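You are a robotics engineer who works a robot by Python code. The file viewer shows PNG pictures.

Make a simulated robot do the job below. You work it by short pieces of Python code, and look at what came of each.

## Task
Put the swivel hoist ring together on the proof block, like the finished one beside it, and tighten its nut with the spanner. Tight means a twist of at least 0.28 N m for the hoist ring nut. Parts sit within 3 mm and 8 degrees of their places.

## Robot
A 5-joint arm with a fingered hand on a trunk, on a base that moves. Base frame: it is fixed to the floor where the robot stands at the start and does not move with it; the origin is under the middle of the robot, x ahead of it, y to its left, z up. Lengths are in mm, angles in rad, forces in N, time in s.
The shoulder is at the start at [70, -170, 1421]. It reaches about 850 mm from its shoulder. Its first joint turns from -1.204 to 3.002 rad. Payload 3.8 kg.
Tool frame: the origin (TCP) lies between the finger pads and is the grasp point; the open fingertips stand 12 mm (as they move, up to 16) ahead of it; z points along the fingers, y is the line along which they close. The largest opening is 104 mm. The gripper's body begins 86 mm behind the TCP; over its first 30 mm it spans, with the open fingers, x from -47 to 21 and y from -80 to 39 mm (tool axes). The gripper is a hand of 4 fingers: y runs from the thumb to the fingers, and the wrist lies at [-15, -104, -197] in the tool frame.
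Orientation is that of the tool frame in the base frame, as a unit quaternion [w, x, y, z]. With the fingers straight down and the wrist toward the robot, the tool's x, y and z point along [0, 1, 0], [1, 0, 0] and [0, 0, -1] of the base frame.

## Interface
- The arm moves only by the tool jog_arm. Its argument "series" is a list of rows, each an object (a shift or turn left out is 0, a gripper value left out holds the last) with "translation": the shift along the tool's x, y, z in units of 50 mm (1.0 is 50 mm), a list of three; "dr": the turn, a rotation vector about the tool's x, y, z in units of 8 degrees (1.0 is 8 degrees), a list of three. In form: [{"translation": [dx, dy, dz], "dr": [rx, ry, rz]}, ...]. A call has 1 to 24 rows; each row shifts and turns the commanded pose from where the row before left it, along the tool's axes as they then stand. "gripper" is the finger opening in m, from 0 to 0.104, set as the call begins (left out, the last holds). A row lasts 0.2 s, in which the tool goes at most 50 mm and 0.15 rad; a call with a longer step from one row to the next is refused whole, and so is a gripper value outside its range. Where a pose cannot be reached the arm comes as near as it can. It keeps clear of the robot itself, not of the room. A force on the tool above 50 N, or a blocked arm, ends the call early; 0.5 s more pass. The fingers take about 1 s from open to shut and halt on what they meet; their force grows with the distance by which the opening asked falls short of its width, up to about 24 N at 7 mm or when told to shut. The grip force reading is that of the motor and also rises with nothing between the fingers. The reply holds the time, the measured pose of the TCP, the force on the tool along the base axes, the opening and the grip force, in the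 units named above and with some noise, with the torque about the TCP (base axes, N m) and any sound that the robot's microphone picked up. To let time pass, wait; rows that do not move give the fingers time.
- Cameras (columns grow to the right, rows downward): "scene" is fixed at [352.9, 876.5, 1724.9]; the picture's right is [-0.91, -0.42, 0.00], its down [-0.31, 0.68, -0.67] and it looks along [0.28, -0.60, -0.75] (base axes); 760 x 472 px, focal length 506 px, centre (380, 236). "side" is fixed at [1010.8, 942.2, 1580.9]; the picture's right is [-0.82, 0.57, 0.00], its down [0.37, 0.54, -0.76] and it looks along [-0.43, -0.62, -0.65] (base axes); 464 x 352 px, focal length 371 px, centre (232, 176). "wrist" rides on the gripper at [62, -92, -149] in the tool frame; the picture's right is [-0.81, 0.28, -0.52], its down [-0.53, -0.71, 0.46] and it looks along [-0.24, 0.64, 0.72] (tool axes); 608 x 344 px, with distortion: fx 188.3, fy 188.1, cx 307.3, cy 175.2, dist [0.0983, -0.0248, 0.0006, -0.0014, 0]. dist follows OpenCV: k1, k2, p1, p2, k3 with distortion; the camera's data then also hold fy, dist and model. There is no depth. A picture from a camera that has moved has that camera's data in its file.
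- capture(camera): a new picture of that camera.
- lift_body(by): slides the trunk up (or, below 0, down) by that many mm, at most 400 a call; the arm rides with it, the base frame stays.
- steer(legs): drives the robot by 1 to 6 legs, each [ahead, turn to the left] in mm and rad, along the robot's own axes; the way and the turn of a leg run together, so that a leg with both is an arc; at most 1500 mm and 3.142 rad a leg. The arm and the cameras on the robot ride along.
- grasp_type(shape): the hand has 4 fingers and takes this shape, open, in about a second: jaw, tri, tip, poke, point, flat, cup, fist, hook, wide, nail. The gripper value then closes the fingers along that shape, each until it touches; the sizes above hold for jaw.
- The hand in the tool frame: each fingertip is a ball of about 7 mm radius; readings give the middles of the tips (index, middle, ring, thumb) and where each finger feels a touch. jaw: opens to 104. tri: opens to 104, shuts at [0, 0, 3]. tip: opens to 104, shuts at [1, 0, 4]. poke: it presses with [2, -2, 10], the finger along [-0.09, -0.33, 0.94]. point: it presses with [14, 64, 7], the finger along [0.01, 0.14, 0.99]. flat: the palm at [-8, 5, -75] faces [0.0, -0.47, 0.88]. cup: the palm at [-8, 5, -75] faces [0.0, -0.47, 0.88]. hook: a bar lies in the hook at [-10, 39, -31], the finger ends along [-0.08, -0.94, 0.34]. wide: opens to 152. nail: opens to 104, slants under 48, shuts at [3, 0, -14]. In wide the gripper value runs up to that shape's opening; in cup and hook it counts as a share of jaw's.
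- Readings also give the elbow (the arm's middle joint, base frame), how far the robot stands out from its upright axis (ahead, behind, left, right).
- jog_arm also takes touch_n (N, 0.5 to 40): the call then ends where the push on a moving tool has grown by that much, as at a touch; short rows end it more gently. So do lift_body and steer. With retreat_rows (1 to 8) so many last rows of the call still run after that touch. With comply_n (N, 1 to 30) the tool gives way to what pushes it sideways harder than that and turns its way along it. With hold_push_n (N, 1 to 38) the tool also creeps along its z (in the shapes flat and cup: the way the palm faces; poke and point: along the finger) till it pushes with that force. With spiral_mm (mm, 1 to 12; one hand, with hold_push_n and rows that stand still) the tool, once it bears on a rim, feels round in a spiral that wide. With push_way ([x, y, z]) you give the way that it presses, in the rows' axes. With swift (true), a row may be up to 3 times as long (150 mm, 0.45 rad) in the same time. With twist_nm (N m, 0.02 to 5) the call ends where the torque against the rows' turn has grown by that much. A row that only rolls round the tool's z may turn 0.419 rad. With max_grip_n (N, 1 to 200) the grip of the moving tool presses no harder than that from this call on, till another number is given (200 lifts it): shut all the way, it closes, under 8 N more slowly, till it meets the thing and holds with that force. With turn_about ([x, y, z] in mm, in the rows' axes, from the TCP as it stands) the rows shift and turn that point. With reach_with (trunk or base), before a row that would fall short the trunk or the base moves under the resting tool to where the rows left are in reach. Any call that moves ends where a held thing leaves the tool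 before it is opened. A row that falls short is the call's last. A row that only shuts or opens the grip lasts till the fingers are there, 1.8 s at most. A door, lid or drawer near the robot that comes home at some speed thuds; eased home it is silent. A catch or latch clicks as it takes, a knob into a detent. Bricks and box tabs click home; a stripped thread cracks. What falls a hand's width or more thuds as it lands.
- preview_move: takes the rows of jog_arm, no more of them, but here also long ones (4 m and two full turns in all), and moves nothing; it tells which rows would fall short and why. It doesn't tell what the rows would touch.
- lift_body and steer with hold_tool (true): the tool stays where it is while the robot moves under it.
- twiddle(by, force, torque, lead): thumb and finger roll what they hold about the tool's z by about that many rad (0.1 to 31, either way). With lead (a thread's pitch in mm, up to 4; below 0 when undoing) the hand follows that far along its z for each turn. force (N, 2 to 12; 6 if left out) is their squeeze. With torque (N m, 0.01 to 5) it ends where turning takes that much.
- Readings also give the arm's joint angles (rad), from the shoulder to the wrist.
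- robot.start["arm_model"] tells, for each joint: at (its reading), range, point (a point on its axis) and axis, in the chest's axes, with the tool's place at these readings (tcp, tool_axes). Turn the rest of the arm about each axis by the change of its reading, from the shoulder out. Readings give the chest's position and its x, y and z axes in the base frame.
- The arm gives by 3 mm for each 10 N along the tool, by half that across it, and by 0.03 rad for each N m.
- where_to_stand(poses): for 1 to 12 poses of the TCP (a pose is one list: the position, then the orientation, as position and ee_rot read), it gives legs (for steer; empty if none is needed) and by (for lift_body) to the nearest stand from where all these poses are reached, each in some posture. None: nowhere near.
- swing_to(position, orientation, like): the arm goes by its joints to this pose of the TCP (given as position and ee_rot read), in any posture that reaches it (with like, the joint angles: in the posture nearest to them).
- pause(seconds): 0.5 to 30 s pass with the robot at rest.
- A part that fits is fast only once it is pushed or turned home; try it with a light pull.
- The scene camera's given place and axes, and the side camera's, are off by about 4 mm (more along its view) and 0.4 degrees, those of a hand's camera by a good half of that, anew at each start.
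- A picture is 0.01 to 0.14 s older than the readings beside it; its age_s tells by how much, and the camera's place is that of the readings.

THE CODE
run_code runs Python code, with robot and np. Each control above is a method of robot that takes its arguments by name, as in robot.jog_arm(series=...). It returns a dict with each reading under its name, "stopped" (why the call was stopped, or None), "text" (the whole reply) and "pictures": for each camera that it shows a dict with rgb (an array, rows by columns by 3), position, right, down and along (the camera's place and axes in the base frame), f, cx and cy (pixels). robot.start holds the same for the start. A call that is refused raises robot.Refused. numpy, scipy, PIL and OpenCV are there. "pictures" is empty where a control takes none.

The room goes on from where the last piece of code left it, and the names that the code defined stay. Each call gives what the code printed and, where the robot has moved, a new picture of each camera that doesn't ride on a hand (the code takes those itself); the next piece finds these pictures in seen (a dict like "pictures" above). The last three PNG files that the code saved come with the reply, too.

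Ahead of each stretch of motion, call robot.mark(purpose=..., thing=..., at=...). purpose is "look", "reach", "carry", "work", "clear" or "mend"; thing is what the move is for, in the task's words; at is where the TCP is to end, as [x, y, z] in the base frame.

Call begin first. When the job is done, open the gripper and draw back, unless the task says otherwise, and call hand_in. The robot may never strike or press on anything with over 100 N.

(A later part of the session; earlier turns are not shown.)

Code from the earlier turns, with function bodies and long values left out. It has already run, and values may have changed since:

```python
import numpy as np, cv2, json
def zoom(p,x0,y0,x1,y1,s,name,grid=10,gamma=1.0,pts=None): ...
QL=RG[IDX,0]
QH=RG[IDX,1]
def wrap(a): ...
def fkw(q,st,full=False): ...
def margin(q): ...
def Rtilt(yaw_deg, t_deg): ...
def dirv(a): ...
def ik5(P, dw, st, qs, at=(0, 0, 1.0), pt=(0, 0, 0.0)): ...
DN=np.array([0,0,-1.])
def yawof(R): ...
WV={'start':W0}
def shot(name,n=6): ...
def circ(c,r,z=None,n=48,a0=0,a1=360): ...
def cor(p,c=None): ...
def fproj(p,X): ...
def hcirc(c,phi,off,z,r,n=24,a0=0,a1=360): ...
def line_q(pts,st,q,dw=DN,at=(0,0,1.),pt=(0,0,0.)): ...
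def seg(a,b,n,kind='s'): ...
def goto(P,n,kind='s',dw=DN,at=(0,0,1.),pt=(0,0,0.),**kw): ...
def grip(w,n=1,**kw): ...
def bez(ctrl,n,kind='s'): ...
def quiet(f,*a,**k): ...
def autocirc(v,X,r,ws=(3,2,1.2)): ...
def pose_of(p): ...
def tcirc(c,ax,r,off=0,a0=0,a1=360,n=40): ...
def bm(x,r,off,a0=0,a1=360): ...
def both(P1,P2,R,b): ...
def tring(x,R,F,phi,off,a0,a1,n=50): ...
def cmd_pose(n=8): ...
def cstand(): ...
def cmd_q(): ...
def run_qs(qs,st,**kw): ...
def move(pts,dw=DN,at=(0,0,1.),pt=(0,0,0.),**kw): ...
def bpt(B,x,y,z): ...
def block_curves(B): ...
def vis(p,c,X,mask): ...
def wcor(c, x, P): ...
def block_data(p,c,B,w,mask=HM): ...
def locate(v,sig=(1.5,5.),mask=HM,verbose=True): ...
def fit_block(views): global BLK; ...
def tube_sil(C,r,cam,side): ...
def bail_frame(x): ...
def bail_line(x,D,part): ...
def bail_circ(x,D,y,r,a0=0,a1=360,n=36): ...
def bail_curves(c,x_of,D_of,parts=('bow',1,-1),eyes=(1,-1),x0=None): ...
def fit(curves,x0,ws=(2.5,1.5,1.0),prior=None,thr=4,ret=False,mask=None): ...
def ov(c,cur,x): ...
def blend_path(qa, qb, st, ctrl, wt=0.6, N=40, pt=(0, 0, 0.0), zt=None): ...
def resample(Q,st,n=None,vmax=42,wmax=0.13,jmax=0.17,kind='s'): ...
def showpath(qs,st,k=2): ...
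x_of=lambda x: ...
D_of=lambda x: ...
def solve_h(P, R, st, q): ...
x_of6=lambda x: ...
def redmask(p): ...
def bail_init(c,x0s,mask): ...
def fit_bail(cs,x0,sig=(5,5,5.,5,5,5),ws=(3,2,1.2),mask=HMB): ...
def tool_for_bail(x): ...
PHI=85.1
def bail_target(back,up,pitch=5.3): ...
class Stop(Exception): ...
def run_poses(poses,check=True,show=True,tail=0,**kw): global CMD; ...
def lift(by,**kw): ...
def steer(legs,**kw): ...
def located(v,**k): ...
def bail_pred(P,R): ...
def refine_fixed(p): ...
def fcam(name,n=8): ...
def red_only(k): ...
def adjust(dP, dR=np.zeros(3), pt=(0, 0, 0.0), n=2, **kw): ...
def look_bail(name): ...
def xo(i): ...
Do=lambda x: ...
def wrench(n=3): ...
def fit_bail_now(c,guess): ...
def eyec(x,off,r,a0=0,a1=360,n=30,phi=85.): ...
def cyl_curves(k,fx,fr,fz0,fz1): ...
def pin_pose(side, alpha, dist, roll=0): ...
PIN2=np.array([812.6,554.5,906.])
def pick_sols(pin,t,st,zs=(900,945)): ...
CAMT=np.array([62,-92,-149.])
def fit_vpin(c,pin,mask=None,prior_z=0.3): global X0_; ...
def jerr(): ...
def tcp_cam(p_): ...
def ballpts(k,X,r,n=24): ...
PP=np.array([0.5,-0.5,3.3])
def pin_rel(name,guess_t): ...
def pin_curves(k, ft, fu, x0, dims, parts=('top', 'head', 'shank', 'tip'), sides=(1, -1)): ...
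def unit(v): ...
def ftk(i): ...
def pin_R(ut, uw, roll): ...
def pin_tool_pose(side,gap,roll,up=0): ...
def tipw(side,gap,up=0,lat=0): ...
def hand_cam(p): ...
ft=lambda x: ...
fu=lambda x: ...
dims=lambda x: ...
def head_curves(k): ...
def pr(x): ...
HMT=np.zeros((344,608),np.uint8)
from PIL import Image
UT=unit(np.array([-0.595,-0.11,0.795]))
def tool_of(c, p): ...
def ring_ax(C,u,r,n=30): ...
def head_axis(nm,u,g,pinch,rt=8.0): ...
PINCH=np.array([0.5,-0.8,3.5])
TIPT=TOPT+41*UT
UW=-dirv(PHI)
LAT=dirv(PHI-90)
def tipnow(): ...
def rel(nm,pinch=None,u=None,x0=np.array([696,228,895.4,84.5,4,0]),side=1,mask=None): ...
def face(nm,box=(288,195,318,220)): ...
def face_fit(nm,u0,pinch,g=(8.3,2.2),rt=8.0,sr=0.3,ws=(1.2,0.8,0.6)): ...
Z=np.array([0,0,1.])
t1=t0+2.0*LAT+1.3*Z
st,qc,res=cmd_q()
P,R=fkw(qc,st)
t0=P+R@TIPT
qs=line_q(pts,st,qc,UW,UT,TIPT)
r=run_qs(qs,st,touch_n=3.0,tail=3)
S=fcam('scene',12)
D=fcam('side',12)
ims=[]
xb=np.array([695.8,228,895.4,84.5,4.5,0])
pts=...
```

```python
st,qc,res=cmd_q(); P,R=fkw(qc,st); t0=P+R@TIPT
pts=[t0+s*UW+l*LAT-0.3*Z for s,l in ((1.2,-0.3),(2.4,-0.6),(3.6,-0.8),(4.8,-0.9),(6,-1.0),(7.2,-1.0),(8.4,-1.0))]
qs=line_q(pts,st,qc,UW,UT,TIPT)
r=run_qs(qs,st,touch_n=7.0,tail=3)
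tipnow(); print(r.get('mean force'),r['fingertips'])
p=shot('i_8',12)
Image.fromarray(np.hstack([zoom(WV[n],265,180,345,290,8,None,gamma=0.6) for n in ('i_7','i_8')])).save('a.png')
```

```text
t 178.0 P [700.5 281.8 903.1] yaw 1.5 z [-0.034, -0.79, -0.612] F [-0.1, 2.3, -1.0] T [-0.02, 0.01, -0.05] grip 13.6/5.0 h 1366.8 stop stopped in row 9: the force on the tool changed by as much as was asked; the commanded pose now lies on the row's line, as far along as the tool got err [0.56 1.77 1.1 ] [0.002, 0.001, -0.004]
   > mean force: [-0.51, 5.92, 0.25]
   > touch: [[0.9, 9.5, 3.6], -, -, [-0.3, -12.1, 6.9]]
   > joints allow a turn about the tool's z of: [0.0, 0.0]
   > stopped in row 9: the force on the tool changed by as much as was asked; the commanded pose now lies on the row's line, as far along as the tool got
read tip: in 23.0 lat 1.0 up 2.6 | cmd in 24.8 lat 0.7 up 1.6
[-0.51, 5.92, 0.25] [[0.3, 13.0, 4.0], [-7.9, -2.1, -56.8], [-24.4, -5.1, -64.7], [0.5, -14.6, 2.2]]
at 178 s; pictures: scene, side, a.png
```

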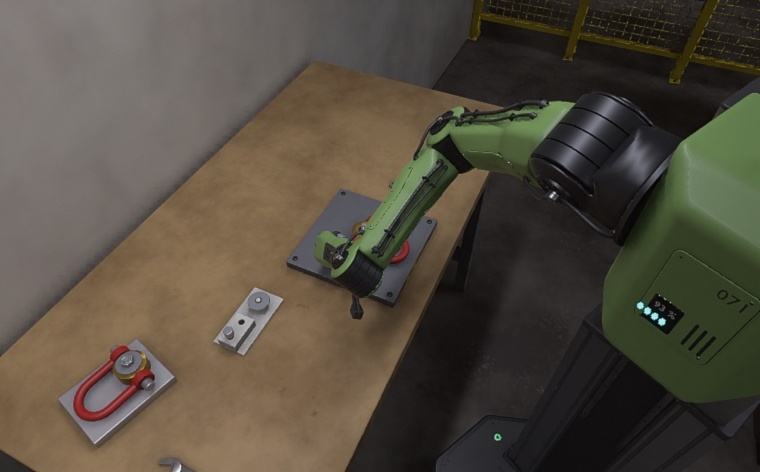

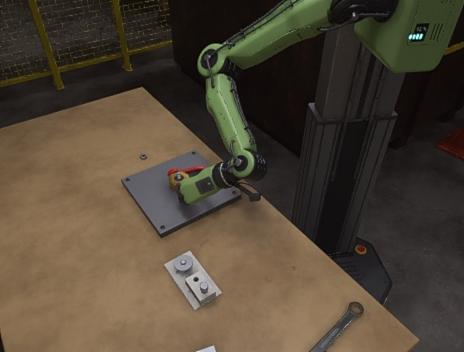

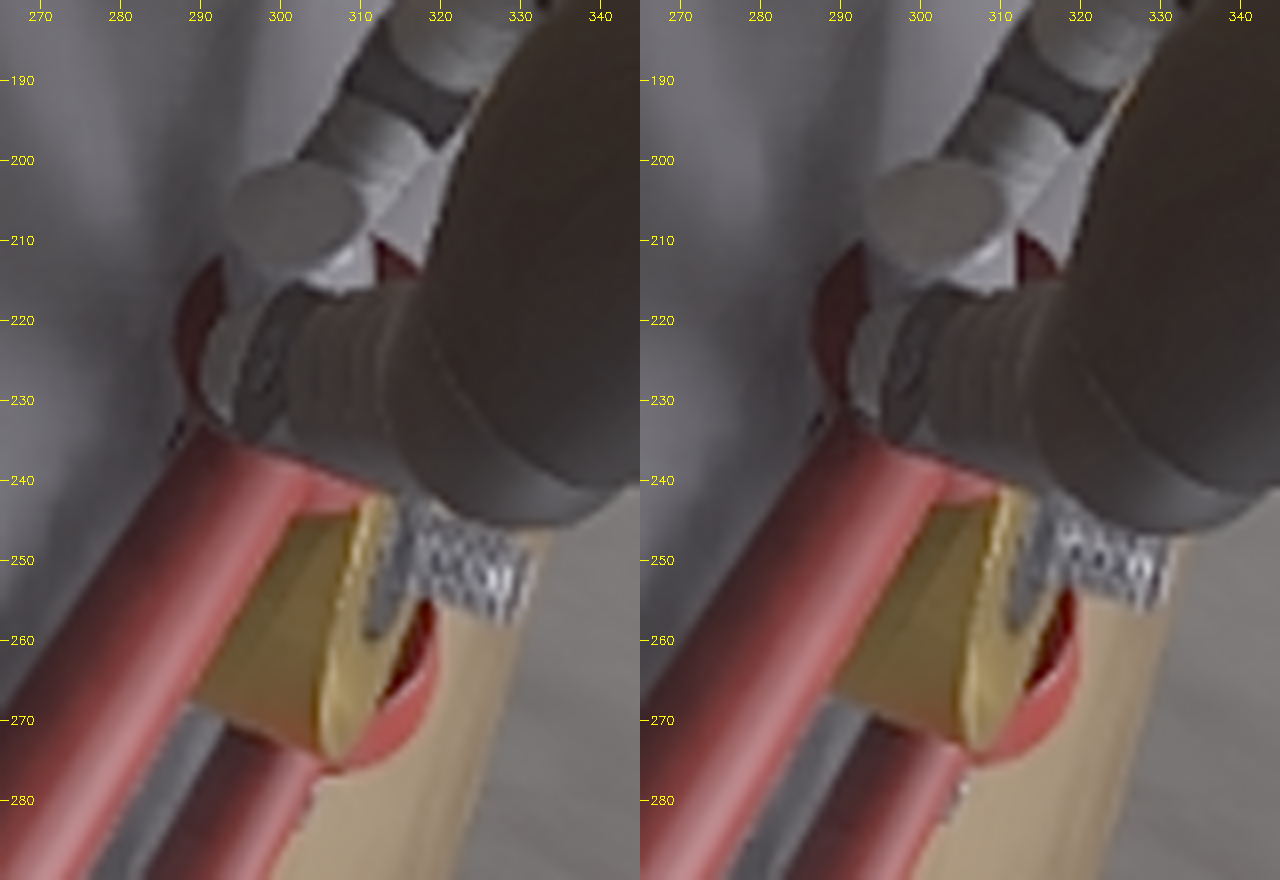

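```python
st,qc,res=cmd_q(); P,R=fkw(qc,st); t0=P+R@TIPT
pts=[t0+s*UW for s in (-0.7,-1.4,-2,-6,-13,-19,-22)]
qs=line_q(pts,st,qc,UW,UT,TIPT)
robot.mark(purpose='clear',thing='pin',at=[float(x) for x in fkw(qs[-1],st)[0]])
r=run_qs(qs,st,gripper=0.034)
print(r['fingertips'])
p=shot('i_9',12)
Image.fromarray(np.hstack([zoom(WV[n],265,180,345,290,8,None,gamma=0.6) for n in ('i_8','i_9')])).save('a.png')
```

```text
t 179.8 P [701.8 304.1 903.8] yaw 1.6 z [-0.06, -0.792, -0.608] F [-0.7, -0.3, -0.2] T [-0.01, 0.01, 0.0] grip 33.5/0.1 h 1366.6 stop None err [-0.43  2.21  2.03] [0.003, -0.002, 0.002]
   > joints allow a turn about the tool's z of: [0.0, 0.0]
[[-0.1, 23.8, 3.3], [-9.3, -3.9, -47.2], [-24.4, -6.5, -57.1], [0.1, -25.8, 2.6]]
at 180 s; pictures: scene, side, a.png
```

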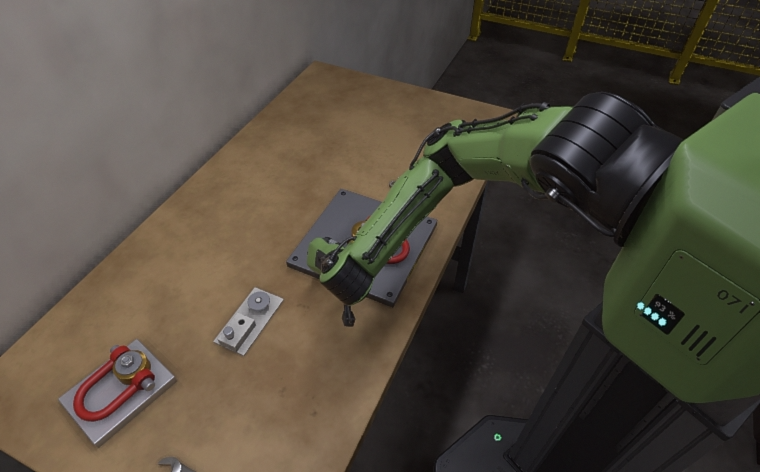

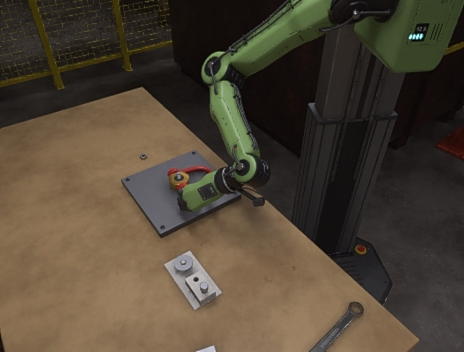

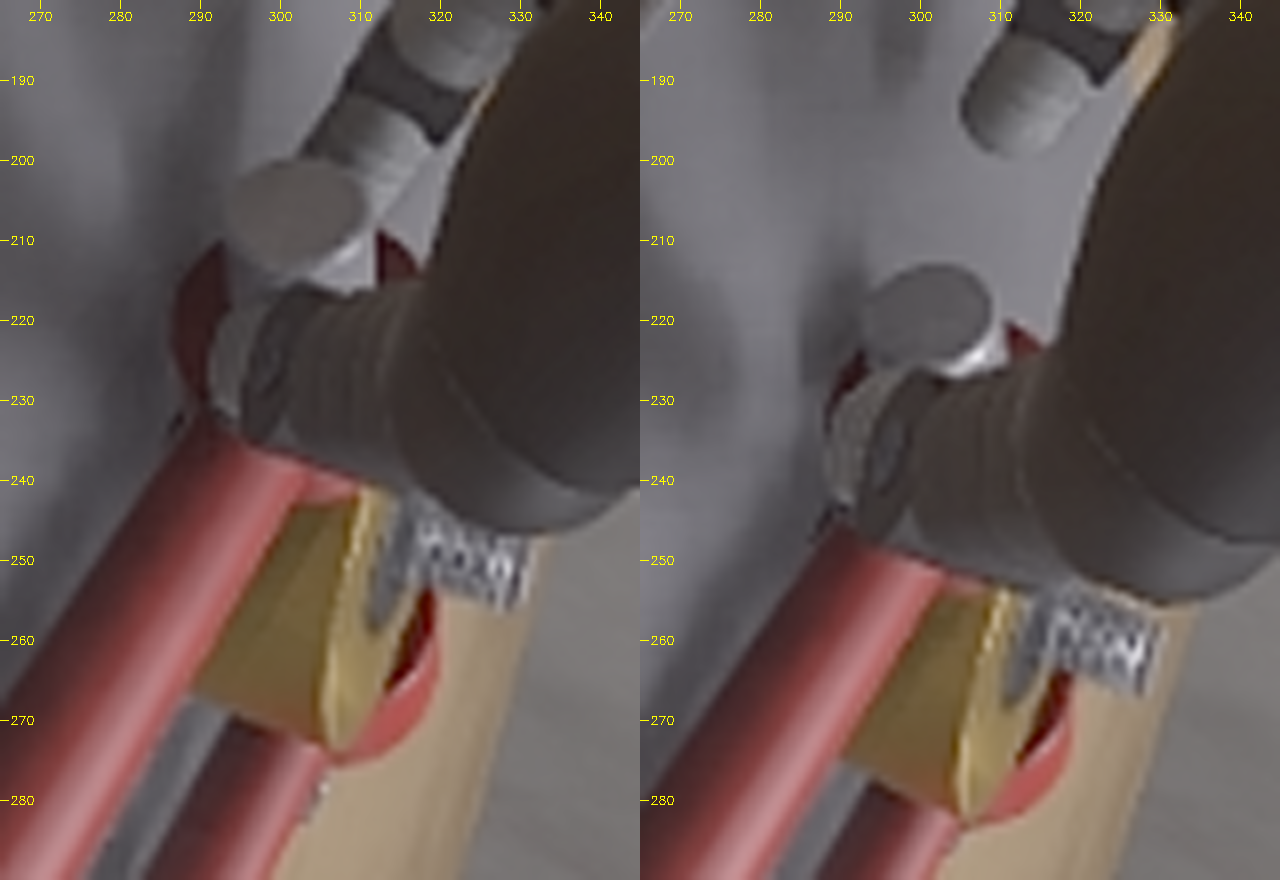

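```python
st,qc,res=cmd_q(); P,R=fkw(qc,st); t0=P+R@TIPT
pts=[t0+s*UW-z*Z for s,z in ((0.3,0.8),(0.8,1.6),(1.5,2.3),(3,2.6),(5,2.6),(7,2.6),(8.5,2.6),(10,2.6),(11.5,2.6),(13,2.6),(14.5,2.6),(16,2.6),(17.5,2.6),(19,2.6),(20.5,2.6),(22,2.6))]
qs=line_q(pts,st,qc,UW,UT,TIPT)
robot.mark(purpose='work',thing='pin',at=[float(x) for x in fkw(qs[10],st)[0]])
r=run_qs(qs,st,gripper=0.0,max_grip_n=10,touch_n=12.0)
print(r['fingertips']); tipnow()
p=shot('i_10',12)
Image.fromarray(np.hstack([zoom(WV[n],265,180,345,290,8,None,gamma=0.6) for n in ('i_9','i_10')])).save('a.png')
```

```text
t 183.5 P [702.2 291.5 902. ] yaw 1.8 z [-0.044, -0.791, -0.611] F [0.1, 4.7, 0.3] T [0.0, -0.01, -0.04] grip 0.1/9.7 h 1367.2 stop stopped in row 16: the force on the tool changed by as much as was asked; the commanded pose now lies on the row's line, as far along as the tool got err [0.79 1.41 2.41] [0.008, 0.004, 0.005]
   > joints allow a turn about the tool's z of: [0.0, 0.0]
   > stopped in row 16: the force on the tool changed by as much as was asked; the commanded pose now lies on the row's line, as far along as the tool got
[[1.5, 4.0, 4.1], [-8.9, -3.6, -56.4], [-25.3, -6.0, -62.2], [0.5, -7.8, 2.4]]
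read tip: in 13.2 lat 1.9 up 1.6 | cmd in 14.7 lat 1.1 up -0.5
at 195 s; pictures: scene, side, a.png
```

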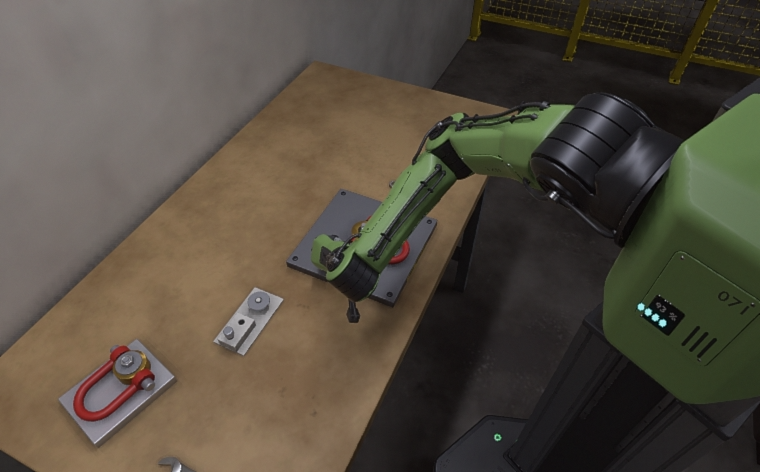

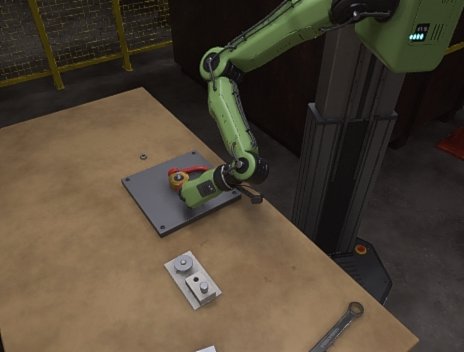

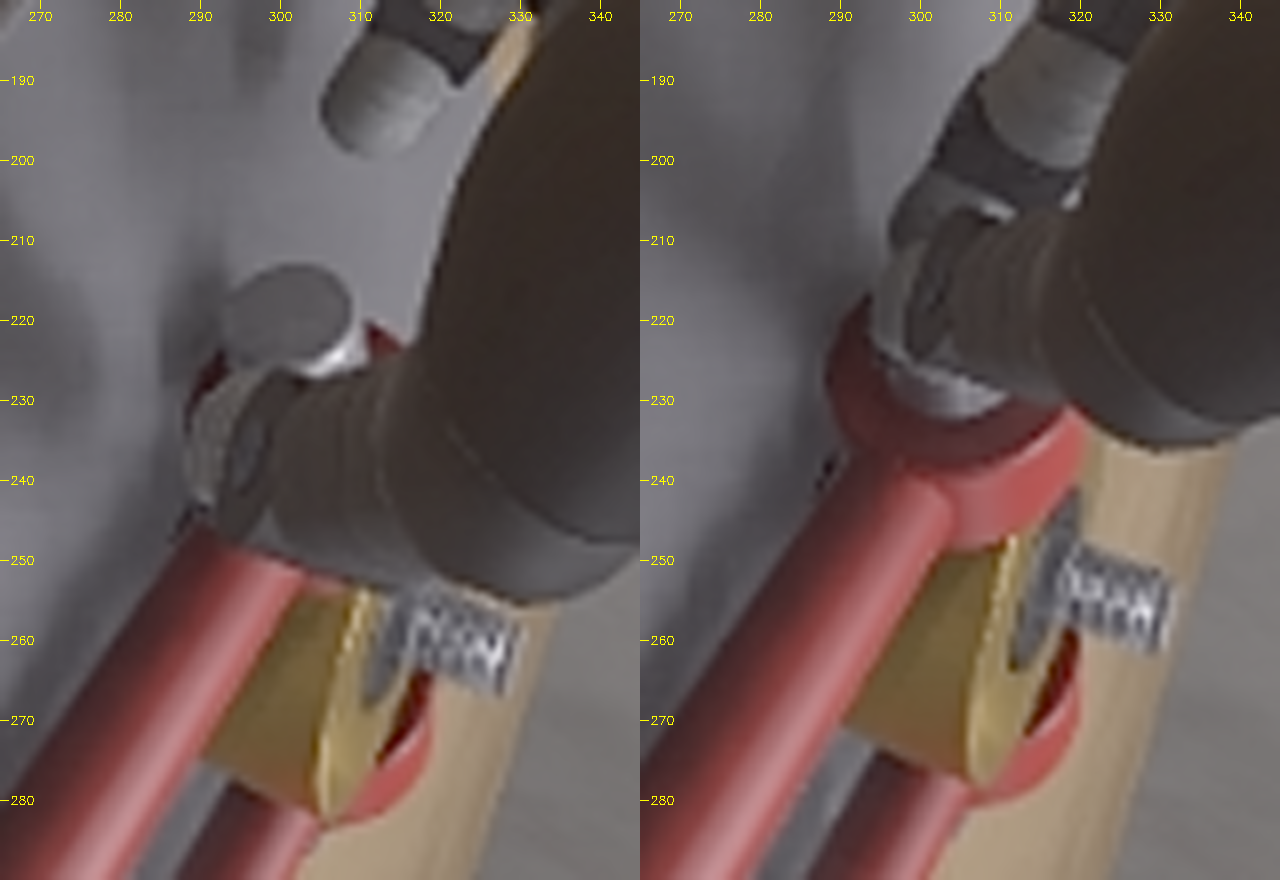

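```python
print(PIN2, QL, QH)
st,qc,res=cmd_q(); print(st,qc)
for t in (-45,-53,-60):
    for h in (1367,1410):
        print(t,h); pick_sols(PIN2,t,np.r_[st[:3],h])
c=located('i_10',mask=HMT)
xb,cur=fit_bail([c],np.array([695,227,895.4,84.5,4,0]),sig=(3,2,1,1,1,1),mask=HMT)
o,Rb=bail_frame(xb); ax=Rb[:,1]
pts=np.vstack([fproj(c,ring_ax(o+s*ax,ax,r,40)) for s,r in ((42.65,16.7),(42.65,9))])
Image.fromarray(zoom(c,275,200,335,260,14,None,gamma=0.6,pts=pts)).save('a.png')
```

```text
[812.6 554.5 903.5] [-1.15 -0.4   0.03 -2.01 -3.  ] [2.97 2.57 2.51 2.01 3.  ]
[ 143.76  403.89    1.1  1366.77] [-0.55  0.89  1.82 -1.78  0.99]
-45 1367
    yaw 81 [-0.31  0.86  1.64 -0.56  0.03] up: yaw 74 0.0 elb [ 537.  238. 1147.]
-45 1410
    yaw 83 [-0.26  0.75  1.48 -0.41 -0.1 ] up: yaw 80 0.0 elb [ 518.  254. 1163.]
-53 1367
    yaw 102 [-0.42  0.94  1.52 -0.09 -0.15] up: yaw 119 0.0 elb [ 545.  216. 1172.]
-53 1410
    yaw 97 [-0.32  0.78  1.4  -0.1  -0.28] up: yaw 103 0.0 elb [ 517.  240. 1171.]
-60 1367
    yaw 113 [-0.43  0.93  1.4   0.2  -0.32] up: yaw 126 0.0 elb [ 542.  215. 1169.]
-60 1410
    yaw 107 [-0.32  0.77  1.29  0.15 -0.43] up: yaw 114 0.0 elb [ 515.  239. 1170.]
i_10 shift [ 1.41  0.33 -2.67] turn [4.19 0.05 1.33] n [55, 19, 22, 0, 28, 0, 0, 0] med 0.27
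fit [695.66 228.14 895.64  81.68   4.31   0.69] n 153 med 0.18
at 195 s; pictures: a.png
```

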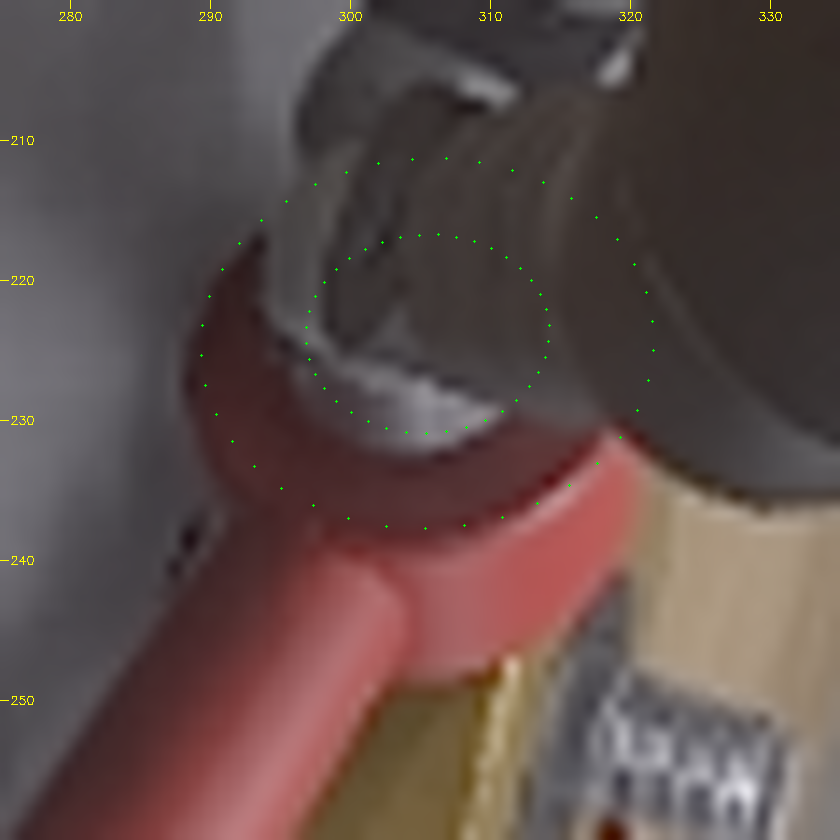

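```python
rng=np.random.default_rng(0)
def ins_sols(t,st,n=25):
    u=Rtilt(0,t).T@DN; tip=PP+33*u; out=[]
    for k in range(n):
        q,e=ik5(tipw('L',8),dirv(PHI),st,rng.uniform([-1,0.2,0.8,-1.5,0.5],[0.2,2,2.2,1.5,2.9]),at=u,pt=tip)
        q=wrap(q)
        if e<0.01 and margin(q)>0.08 and not any(np.abs(q-o).max()<0.05 for o in out): out.append(q)
    res=[]
    for q in out:
        q2,e=ik5(tipw('L',-26),dirv(PHI),st,q,at=u,pt=tip); q3,e3=ik5(tipw('L',15,50),dirv(PHI),st,q,at=u,pt=tip)
        f=lambda q:np.degrees(np.arcsin(fkw(q,st)[1][2,1]))
        if fkw(q,st)[1][2,2]<0 and abs(f(q))<35: res.append('q %s roll %.0f/%.0f/%.0f e %.1f %.1f elb %s'%(q,f(q3),f(q),f(q2),e3,e,fkw(q,st,True)[2][2].round()))
    return res
for t in (-45,-52):
    for h in (1367,1410):
        for th in (25,30,35,40,45):
            for s in ins_sols(t,np.r_[st[:2],np.radians(th),h],8): print(t,h,th,s)
```

```text
-45 1367 25 q [-0.54  0.97  1.31  0.43  1.77] roll -7/12/14 e 0.0 0.0 elb [ 331.   -5. 1188.]
-45 1367 30 q [-0.7   1.12  1.32  0.4   2.09] roll -25/-2/-0 e 0.0 0.0 elb [ 379.   -9. 1236.]
-45 1367 35 q [-0.84  1.23  1.25  0.48  2.35] roll -36/-15/-14 e 0.0 0.0 elb [ 427.    6. 1269.]
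-45 1367 40 q [-0.95  1.26  1.15  0.61  2.52] roll -43/-24/-25 e 0.0 0.0 elb [ 463.   29. 1283.]
-45 1367 45 q [-1.01  1.25  1.04  0.73  2.63] roll -47/-31/-33 e 0.0 0.0 elb [ 487.   52. 1284.]
-45 1410 25 q [-0.35  0.75  0.99  0.72  1.43] roll 9/26/26 e 0.0 0.0 elb [ 325.   47. 1166.]
-45 1410 30 q [-0.52  0.88  1.11  0.55  1.74] roll -5/11/11 e 0.0 0.0 elb [ 350.   25. 1208.]
-45 1410 35 q [-0.65  0.98  1.11  0.52  1.98] roll -18/-1/-0 e 0.0 0.0 elb [ 385.   23. 1241.]
-45 1410 40 q [-0.75  1.03  1.07  0.56  2.18] roll -27/-10/-10 e 0.0 0.0 elb [ 419.   33. 1263.]
-45 1410 45 q [-0.83  1.05  0.99  0.65  2.32] roll -33/-17/-18 e 0.0 0.0 elb [ 447.   51. 1275.]
-52 1367 25 q [-0.61  1.05  1.44  0.22  1.79] roll -11/9/12 e 0.0 0.0 elb [ 337.  -17. 1211.]
-52 1367 30 q [-0.77  1.21  1.42  0.24  2.11] roll -30/-4/-1 e 0.0 0.0 elb [ 395.  -14. 1262.]
-52 1367 35 q [-0.93  1.34  1.33  0.37  2.39] roll -40/-17/-15 e 0.0 0.0 elb [ 450.    9. 1296.]
-52 1367 40 q [-1.04  1.37  1.22  0.52  2.56] roll -45/-26/-26 e 0.0 0.0 elb [ 487.   37. 1307.]
-52 1410 25 q [-0.46  0.83  1.23  0.4   1.5 ] roll 7/19/20 e 0.0 0.0 elb [ 317.   22. 1191.]
-52 1410 30 q [-0.59  0.95  1.27  0.33  1.76] roll -7/7/9 e 0.0 0.0 elb [ 353.   10. 1231.]
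-52 1410 35 q [-0.72  1.05  1.25  0.34  2.  ] roll -20/-3/-1 e 0.0 0.0 elb [ 394.   13. 1264.]
-52 1410 40 q [-0.84  1.11  1.19  0.41  2.19] roll -29/-12/-11 e 0.0 0.0 elb [ 432.   27. 1288.]
-52 1410 45 q [-0.93  1.13  1.1   0.51  2.34] roll -35/-19/-19 e 0.0 0.0 elb [ 462.   48. 1300.]
at 195 s; pictures: none, as the robot has not moved
```

```python
print(CAMT)
CMD=list(cmd_pose(8))
st,qc,res=cmd_q(); P,R=fkw(qc,st); print(res)
T2=-45; U2=Rtilt(0,T2).T@DN; PIN2=np.array([812.9,553.7,903.5])
qp,e=ik5(PIN2-8*Z,DN,st,[-0.31,0.86,1.64,-0.56,0.03],at=U2,pt=PP); print(qp,e,yawof(fkw(qp,st)[1]))
for d in ((-20,0,30),(-30,0,45),(-10,0,45)):
    q,e=ik5(PIN2-8*Z+d,DN,st,qp,at=U2,pt=PP); print(d,q,e,yawof(fkw(q,st)[1]))
qb,e=ik5(PIN2-8*Z+[-22,-3,38],DN,st,qp,at=U2,pt=PP)
Pb=fkw(qb,st)[0]
Q=blend_path(qc,qb,st,[P,P+[4,70,35],np.array([750,470,985.]),Pb])
qs=resample(Q,st); showpath(qs,st,1)
print([round((fkw(x,st)[0]+fkw(x,st)[1]@CAMT)[2]) for x in qs])
```

```text
[  62.  -92. -149.]
[ 0.45 -0.92  1.25  1.44  1.44 -0.47]
[-0.31  0.85  1.62 -0.54  0.02] 7.846738359798968e-05 80.93273179272491
(-20, 0, 30) [-0.45  1.    1.76 -0.51  0.14] 6.132785178399062e-05 87.55797325923278
(-30, 0, 45) [-0.54  1.11  1.85 -0.5   0.24] 11.86684444650147 91.18666204342236
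(-10, 0, 45) [-0.4   1.    1.8  -0.67  0.19] 8.112489123032174e-07 80.25276334247485
  P [703. 295. 904.] z [-0.02 -0.79 -0.61] yaw 4 q [-0.57  0.91  1.85 -1.76  0.97] elb [ 525.  191. 1174.]
  P [704. 303. 908.] z [ 0.02 -0.78 -0.62] yaw 8 q [-0.59  0.92  1.88 -1.74  0.95] elb [ 528.  188. 1180.]
  P [705. 313. 912.] z [ 0.07 -0.77 -0.63] yaw 12 q [-0.61  0.95  1.92 -1.71  0.93] elb [ 532.  185. 1187.]
  P [707. 324. 917.] z [ 0.13 -0.76 -0.64] yaw 17 q [-0.63  0.97  1.97 -1.67  0.9 ] elb [ 536.  183. 1196.]
  P [709. 337. 923.] z [ 0.19 -0.74 -0.65] yaw 23 q [-0.66  1.01  2.01 -1.62  0.87] elb [ 543.  182. 1205.]
  P [713. 351. 929.] z [ 0.25 -0.72 -0.65] yaw 29 q [-0.68  1.04  2.04 -1.57  0.83] elb [ 550.  182. 1216.]
  P [717. 367. 935.] z [ 0.32 -0.68 -0.65] yaw 36 q [-0.7   1.09  2.07 -1.51  0.79] elb [ 558.  183. 1227.]
  P [721. 383. 941.] z [ 0.39 -0.65 -0.65] yaw 42 q [-0.72  1.13  2.09 -1.44  0.75] elb [ 567.  185. 1238.]
  P [727. 399. 946.] z [ 0.46 -0.6  -0.65] yaw 49 q [-0.74  1.17  2.1  -1.37  0.7 ] elb [ 576.  189. 1250.]
  P [732. 416. 951.] z [ 0.52 -0.55 -0.65] yaw 56 q [-0.75  1.22  2.11 -1.29  0.65] elb [ 584.  194. 1261.]
  P [738. 433. 954.] z [ 0.58 -0.5  -0.64] yaw 63 q [-0.76  1.26  2.1  -1.21  0.59] elb [ 592.  199. 1272.]
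  P [745. 451. 956.] z [ 0.64 -0.43 -0.64] yaw 70 q [-0.76  1.3   2.09 -1.11  0.53] elb [ 599.  205. 1281.]
  P [753. 469. 956.] z [ 0.68 -0.35 -0.64] yaw 77 q [-0.76  1.33  2.06 -0.99  0.47] elb [ 604.  209. 1287.]
  P [760. 487. 953.] z [ 0.71 -0.27 -0.65] yaw 84 q [-0.75  1.34  2.01 -0.86  0.41] elb [ 607.  212. 1290.]
  P [768. 504. 950.] z [ 0.72 -0.18 -0.67] yaw 90 q [-0.73  1.33  1.95 -0.71  0.35] elb [ 606.  213. 1288.]
  P [774. 517. 946.] z [ 0.72 -0.09 -0.69] yaw 95 q [-0.71  1.32  1.9  -0.57  0.3 ] elb [ 604.  212. 1283.]
  P [779. 528. 943.] z [ 0.71 -0.01 -0.7 ] yaw 98 q [-0.68  1.29  1.84 -0.45  0.27] elb [ 601.  210. 1276.]
  P [783. 536. 940.] z [ 0.7   0.06 -0.71] yaw 101 q [-0.66  1.27  1.79 -0.33  0.23] elb [ 598.  208. 1269.]
  P [786. 543. 938.] z [ 0.69  0.12 -0.71] yaw 104 q [-0.64  1.24  1.74 -0.23  0.2 ] elb [ 594.  207. 1261.]
  P [788. 547. 937.] z [ 0.68  0.17 -0.71] yaw 106 q [-0.62  1.22  1.7  -0.14  0.18] elb [ 591.  206. 1255.]
  P [789. 551. 936.] z [ 0.68  0.21 -0.71] yaw 107 q [-0.61  1.2   1.66 -0.08  0.16] elb [ 588.  206. 1249.]
[958, 965, 972, 981, 989, 998, 1006, 1014, 1020, 1026, 1030, 1033, 1034, 1033, 1030, 1025, 1019, 1013, 1007, 1002, 998]
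at 201 s; pictures: scene, side
```

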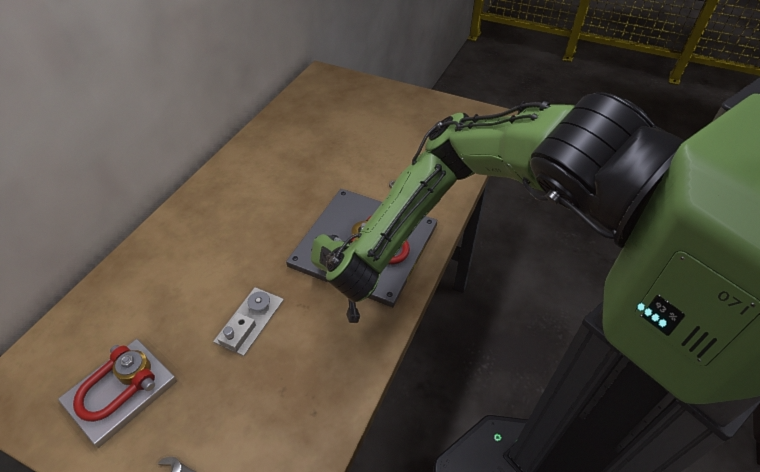

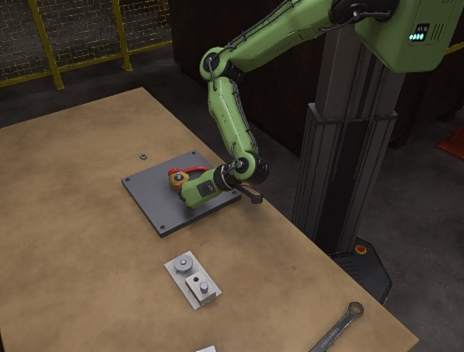

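```python
qb,e=ik5(PIN2-8*Z+[-7,0,38],DN,st,qp,at=U2,pt=PP); print(qb,e,yawof(fkw(qb,st)[1]))
Pb=fkw(qb,st)[0]
Q=blend_path(qc,qb,st,[P,P+[4,70,35],np.array([765,475,980.]),Pb])
qs=resample(Q,st); print(len(qs)); showpath(qs,st,3)
robot.mark(purpose='reach',thing='pin',at=[float(x) for x in fkw(qp,st)[0]])
r=run_qs(qs,st,gripper=0.034)
p=shot('q_1',8)
Image.fromarray(zoom(p,160,60,420,320,4,None,gamma=0.7,grid=20)).save('a.png')
```

```text
[-0.37  0.96  1.77 -0.66  0.16] 9.093213603217856e-08 79.69951212314986
15
  P [707. 323. 916.] z [ 0.08 -0.78 -0.63] yaw 13 q [-0.58  0.94  1.93 -1.72  0.88] elb [ 532.  190. 1182.]
  P [725. 380. 938.] z [ 0.28 -0.7  -0.65] yaw 32 q [-0.58  1.01  2.03 -1.57  0.71] elb [ 550.  194. 1200.]
  P [754. 451. 953.] z [ 0.5  -0.53 -0.68] yaw 53 q [-0.54  1.07  2.03 -1.31  0.51] elb [ 565.  203. 1211.]
  P [786. 518. 949.] z [ 0.65 -0.29 -0.7 ] yaw 71 q [-0.45  1.04  1.91 -0.94  0.29] elb [ 565.  214. 1198.]
  P [804. 555. 936.] z [ 0.7  -0.13 -0.71] yaw 80 q [-0.37  0.96  1.77 -0.66  0.16] elb [ 556.  225. 1176.]
t 205.7 P [803.8 553.6 936.1] yaw 79.5 z [0.695, -0.132, -0.707] F [0.3, 0.0, -0.6] T [0.03, -0.01, 0.0] grip 32.5/0.0 h 1367.1 stop None err [-0.24 -0.95 -0.09] [-0.004, 0.001, -0.004]
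   > joints allow a turn about the tool's z of: [0.0, 0.0]
at 206 s; pictures: scene, side, a.png
```

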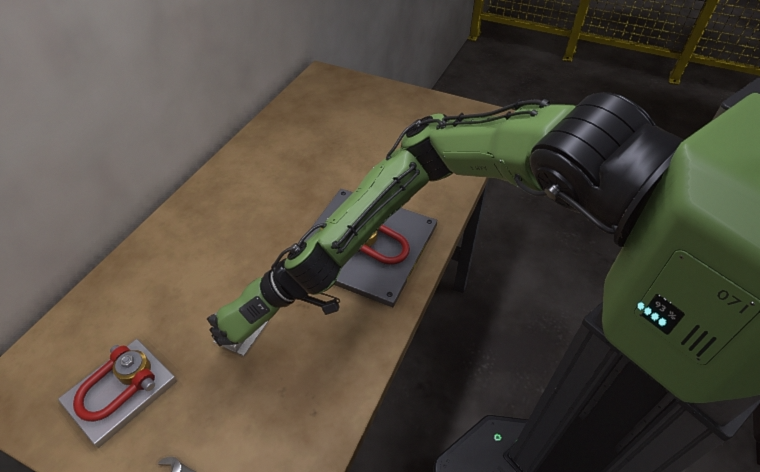

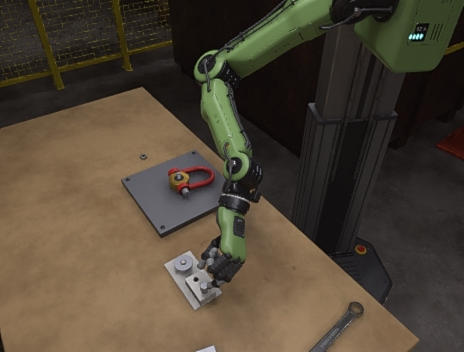

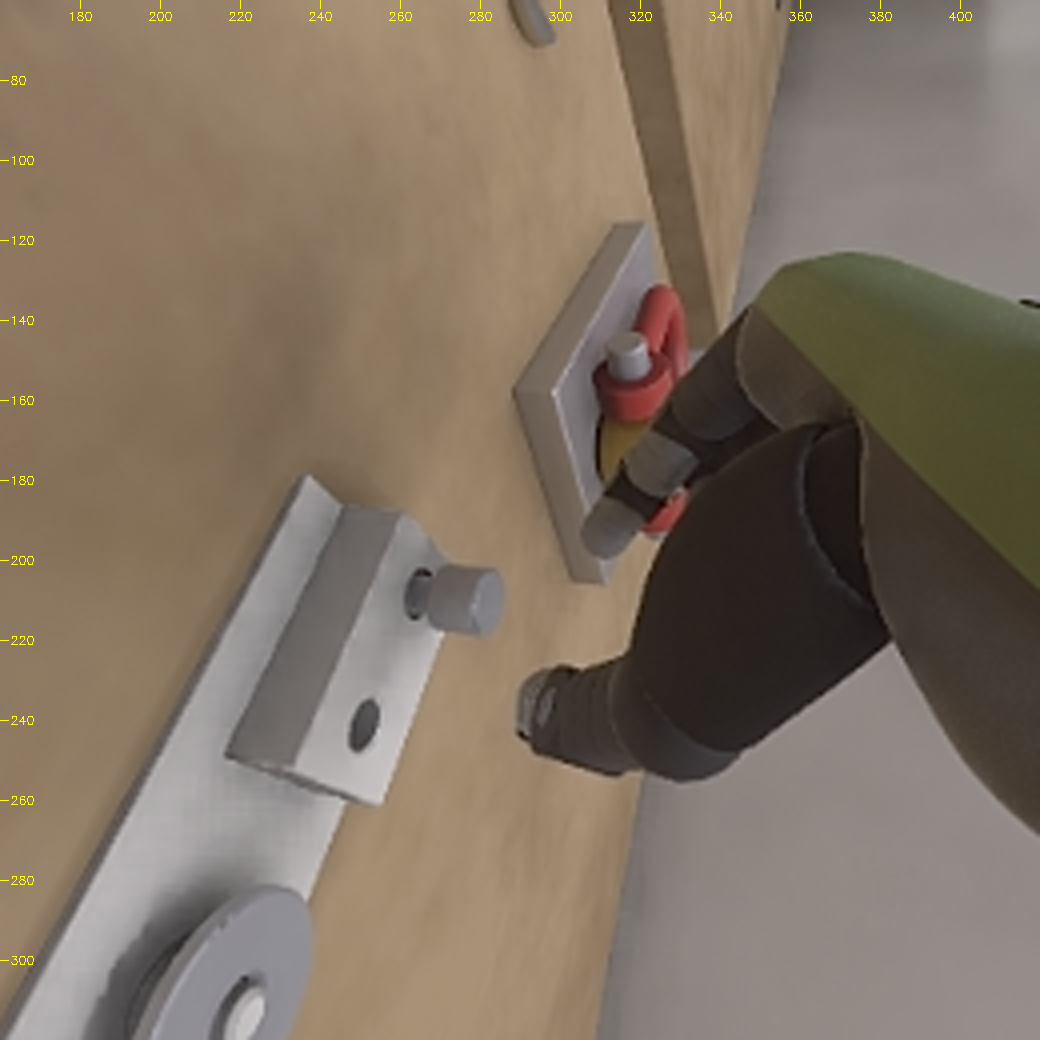

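```python
D=fcam('side',12); S=fcam('scene',8)
p=WV['q_1']; cA=cor(tcp_cam(p)); cB=cor(p); print('pic-tcp',cB['position']-cA['position'],'tcp-cmd',pose_of(p)[0]-CMD[0])
dims=lambda x:(9.0,15.5,5.0,41.)
def fitpin(cs,x0,pz=0.1):
    cur=[]
    for c in cs: cur+=pin_curves(c,lambda x:x[:3],lambda x:unit(np.array([x[3],x[4],-1.])),x0,dims,parts=('top','rim','head','headend'))
    x=fit(cur,x0,ws=(3,1.5,1),thr=3,prior=lambda x:np.r_[(x[2]-903.5)/pz*0.3,x[3:5]/0.05*0.3]); return x,cur
x0=np.r_[PIN2,0,0]
for c in (cA,cB): x,cur=fitpin([c],x0)
pts=ov(cB,cur,x)
xd,curd=fitpin([D],x0)
for c in (cA,cB): x,cur=fitpin([c,D],x0,pz=3)
a=zoom(cB,250,190,300,230,14,None,gamma=0.8,pts=pts)
uv=fproj(D,PIN2[None])[0].astype(int); b=zoom(D,uv[0]-25,uv[1]-25,uv[0]+25,uv[1]+15,14,None,gamma=0.8,pts=ov(D,curd,xd))
Image.fromarray(np.hstack([a,b])).save('a.png')
xb,cur=fit_bail([D,S],np.array([695,227,895.4,84.5,4,0]),sig=(3,3,1,3,1,1),ws=(1.5,1,0.8))
o,Rb=bail_frame(xb); ax=Rb[:,1]
pts=np.vstack([fproj(D,ring_ax(o+s*ax,ax,r,24)) for s,r in ((42.65,16.7),(42.65+15.5,9))]+[fproj(D,circ([693.8,228.5,907.3],27.8))])
Image.fromarray(np.hstack([zoom(D,160,155,220,205,12,None,gamma=0.8),zoom(D,160,155,220,205,12,None,gamma=0.8,pts=pts)])).save('b.png')
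```

```text
pic-tcp [ 0.57 -0.48 -0.8 ] tcp-cmd [-0.24 -0.95 -0.09]
fit [818.14 556.91 903.48   0.    -0.05] n 64 med 0.23
fit [817.3  555.16 903.49   0.01   0.02] n 59 med 0.12
fit [812.91 554.05 903.5   -0.05   0.21] n 53 med 0.17
fit [813.9  554.57 905.42  -0.     0.03] n 106 med 0.16
fit [814.05 553.98 905.07  -0.     0.02] n 102 med 0.21
fit [694.48 226.57 895.42  83.15   5.19  -0.07] n 384 med 0.14
at 206 s; pictures: a.png, b.png
```

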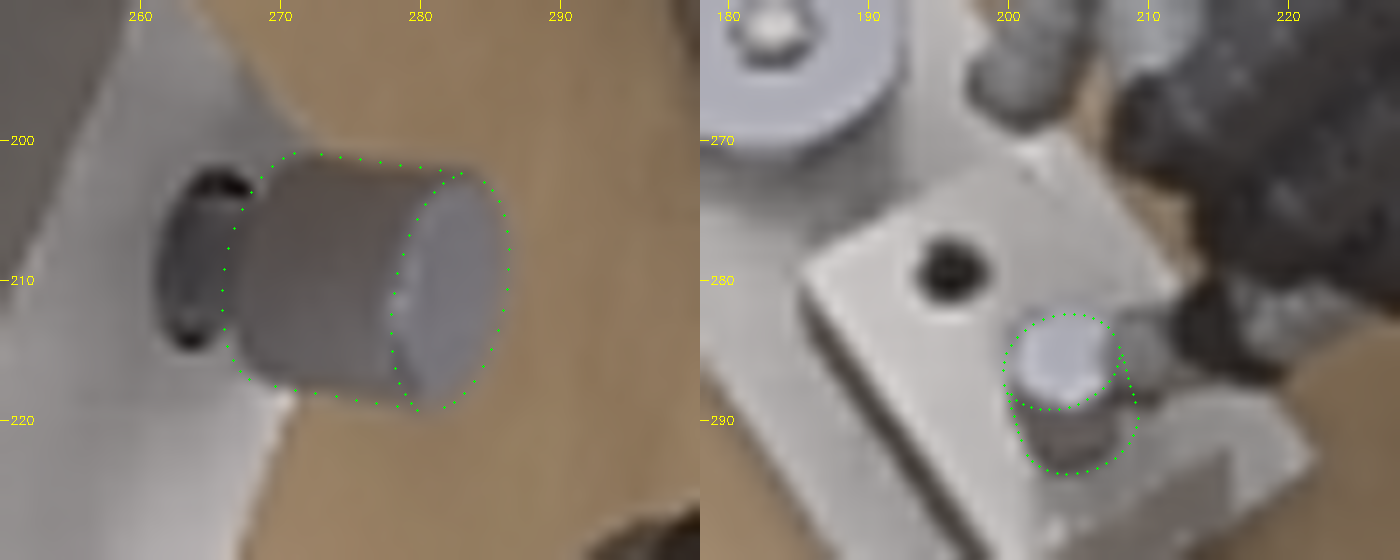

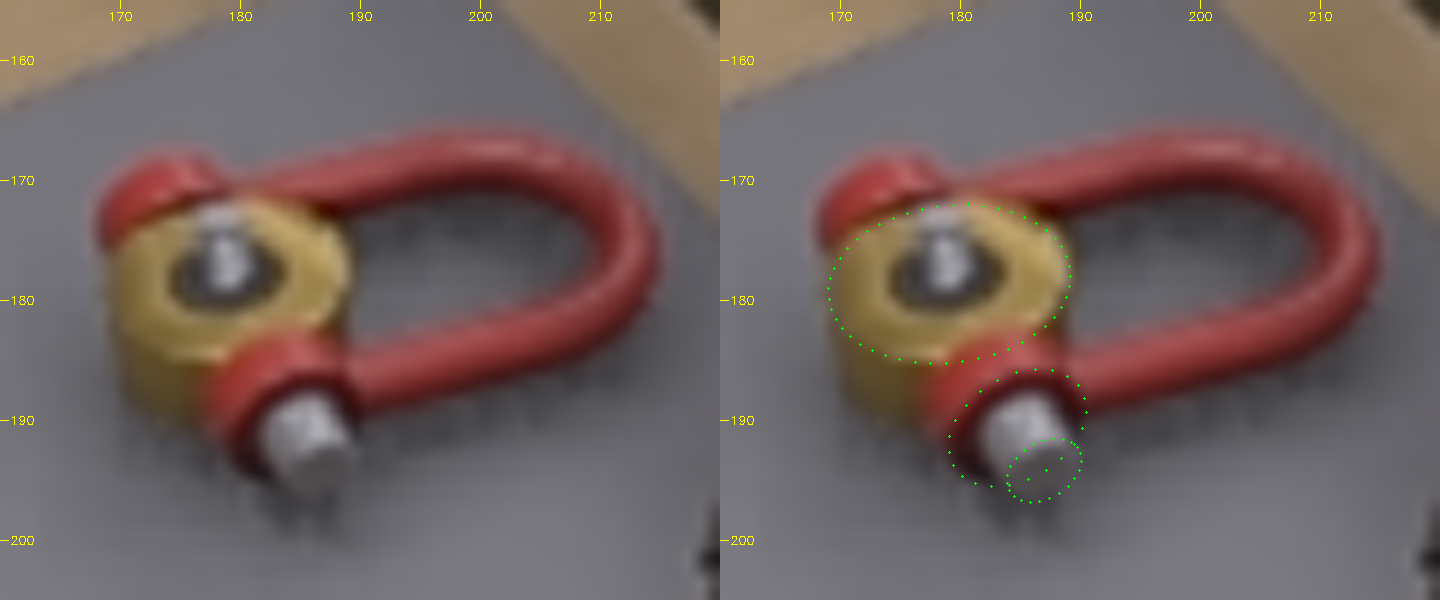

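```python
st,qc,res=cmd_q(); P,R=fkw(qc,st); a0=P+R@PP
G2=np.array([813.6,554.6,897.0])
pts=bez([a0,G2+[-1,0,20],G2],5)
qs=line_q(pts,st,qc,DN,U2,PP)
r=run_qs(qs,st)
p=shot('q_2',8); D=fcam('side',12)
cA=cor(tcp_cam(p)); cB=cor(p); print('pic-tcp',cB['position']-cA['position'],'tcp-cmd',pose_of(p)[0]-CMD[0])
Pr,Rr=pose_of(p); ft=np.array(r['fingertips']); print(ft)
x0=np.r_[814,554.3,905,0,0]
def fitpin2(c,z,parts=('top','rim','head')):
    cur=pin_curves(c,lambda x:np.r_[x[:2],z],lambda x:DN,x0,lambda x:(x[2],15.5,5.,41.),parts=parts)
    x=fit(cur,[814,554.3,9],ws=(3,1.5,1),thr=3); t=Rr.T@(np.r_[x[:2],z]-Pr)-PP
    print('  z',z,'across %.2f pinch %.2f along %.2f'%(t@np.cross([0,1.,0],U2),t[1],t@U2)); return x,cur
for z in (903.5,904.5,905.5): x,cur=fitpin2(cA,z)
a=zoom(cA,275,185,335,245,12,None,gamma=0.7,pts=np.vstack([ov(cA,cur,x),fproj(cA,Pr+ft[[0,3]]@Rr.T),fproj(cA,(Pr+Rr@PP)[None])]))
uv=fproj(D,PIN2[None])[0].astype(int)
b=zoom(D,uv[0]-20,uv[1]-20,uv[0]+20,uv[1]+20,18,None,gamma=0.7,pts=np.vstack([fproj(D,circ(Pr+Rr@f,7,n=16)) for f in ft[[0,3]]]+[fproj(D,circ([813.3,554,904],9,n=16))]))
Image.fromarray(np.hstack([a,b])).save('a.png')
```

```text
t 207.1 P [811.5 553.4 899.8] yaw 80.6 z [0.699, -0.118, -0.706] F [0.7, 1.2, 0.0] T [-0.01, 0.04, -0.03] grip 32.5/0.1 h 1367.1 stop None err [-0.23 -2.02  0.11] [-0.004, -0.001, -0.0]
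   > joints allow a turn about the tool's z of: [0.0, 0.0]
pic-tcp [0.41 1.15 0.62] tcp-cmd [-0.23 -2.02  0.11]
[[ -0.5  23.9   3.4]
 [ -8.8  -3.9 -48.4]
 [-24.8  -6.9 -54.6]
 [  0.3 -24.9   3.5]]
fit [815.72 554.08   9.09] n 43 med 0.21
  z 903.5 across -2.08 pinch 1.85 along -6.38
fit [812.89 552.91   8.92] n 43 med 0.18
  z 904.5 across 0.52 pinch 0.23 along -7.38
fit [809.97 551.72   8.73] n 44 med 0.24
  z 905.5 across 3.20 pinch -1.42 along -8.38
at 207 s; pictures: scene, side, a.png
```

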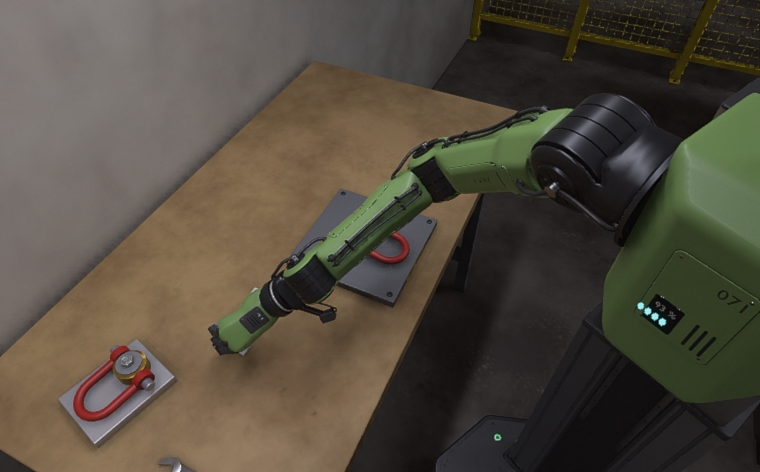

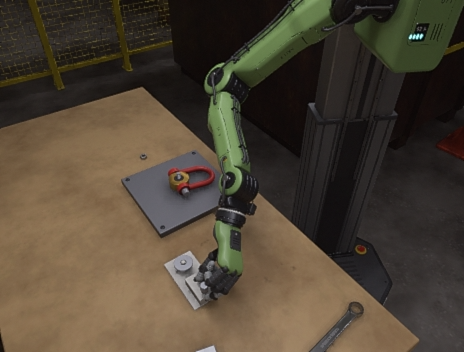

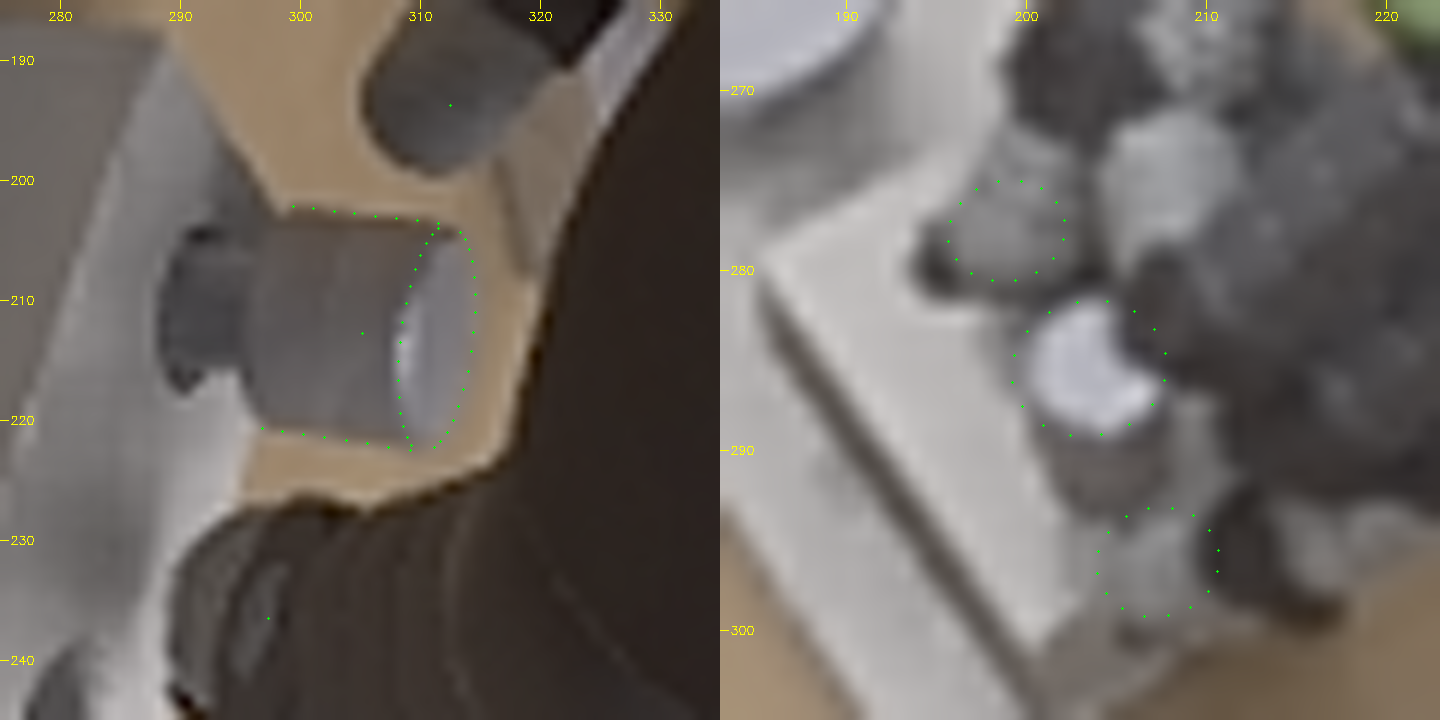

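```python
r=grip(0.0,6,max_grip_n=5)
p=shot('q_3',8)
Image.fromarray(np.hstack([zoom(WV[n],275,185,335,245,12,None,gamma=0.7) for n in ('q_2','q_3')])).save('a.png')
```

```text
t 209.2 P [811.4 553.2 900. ] yaw 80.6 z [0.699, -0.118, -0.706] F [-0.1, 0.0, 0.4] T [0.01, 0.04, 0.01] grip 9.4/3.1 h 1367.1 stop None
   > mean force: [-0.02, -0.12, 0.22]
   > touch: [[1.0, 7.6, 3.6], -, -, [0.3, -10.5, 2.5]]
   > joints allow a turn about the tool's z of: [0.0, 0.0]
   tips [[-0.3, 13.0, 5.3], [-8.3, -2.7, -53.7], [-25.3, -6.0, -60.9], [-0.8, -15.8, 3.4]]
at 209 s; pictures: scene, side, a.png
```

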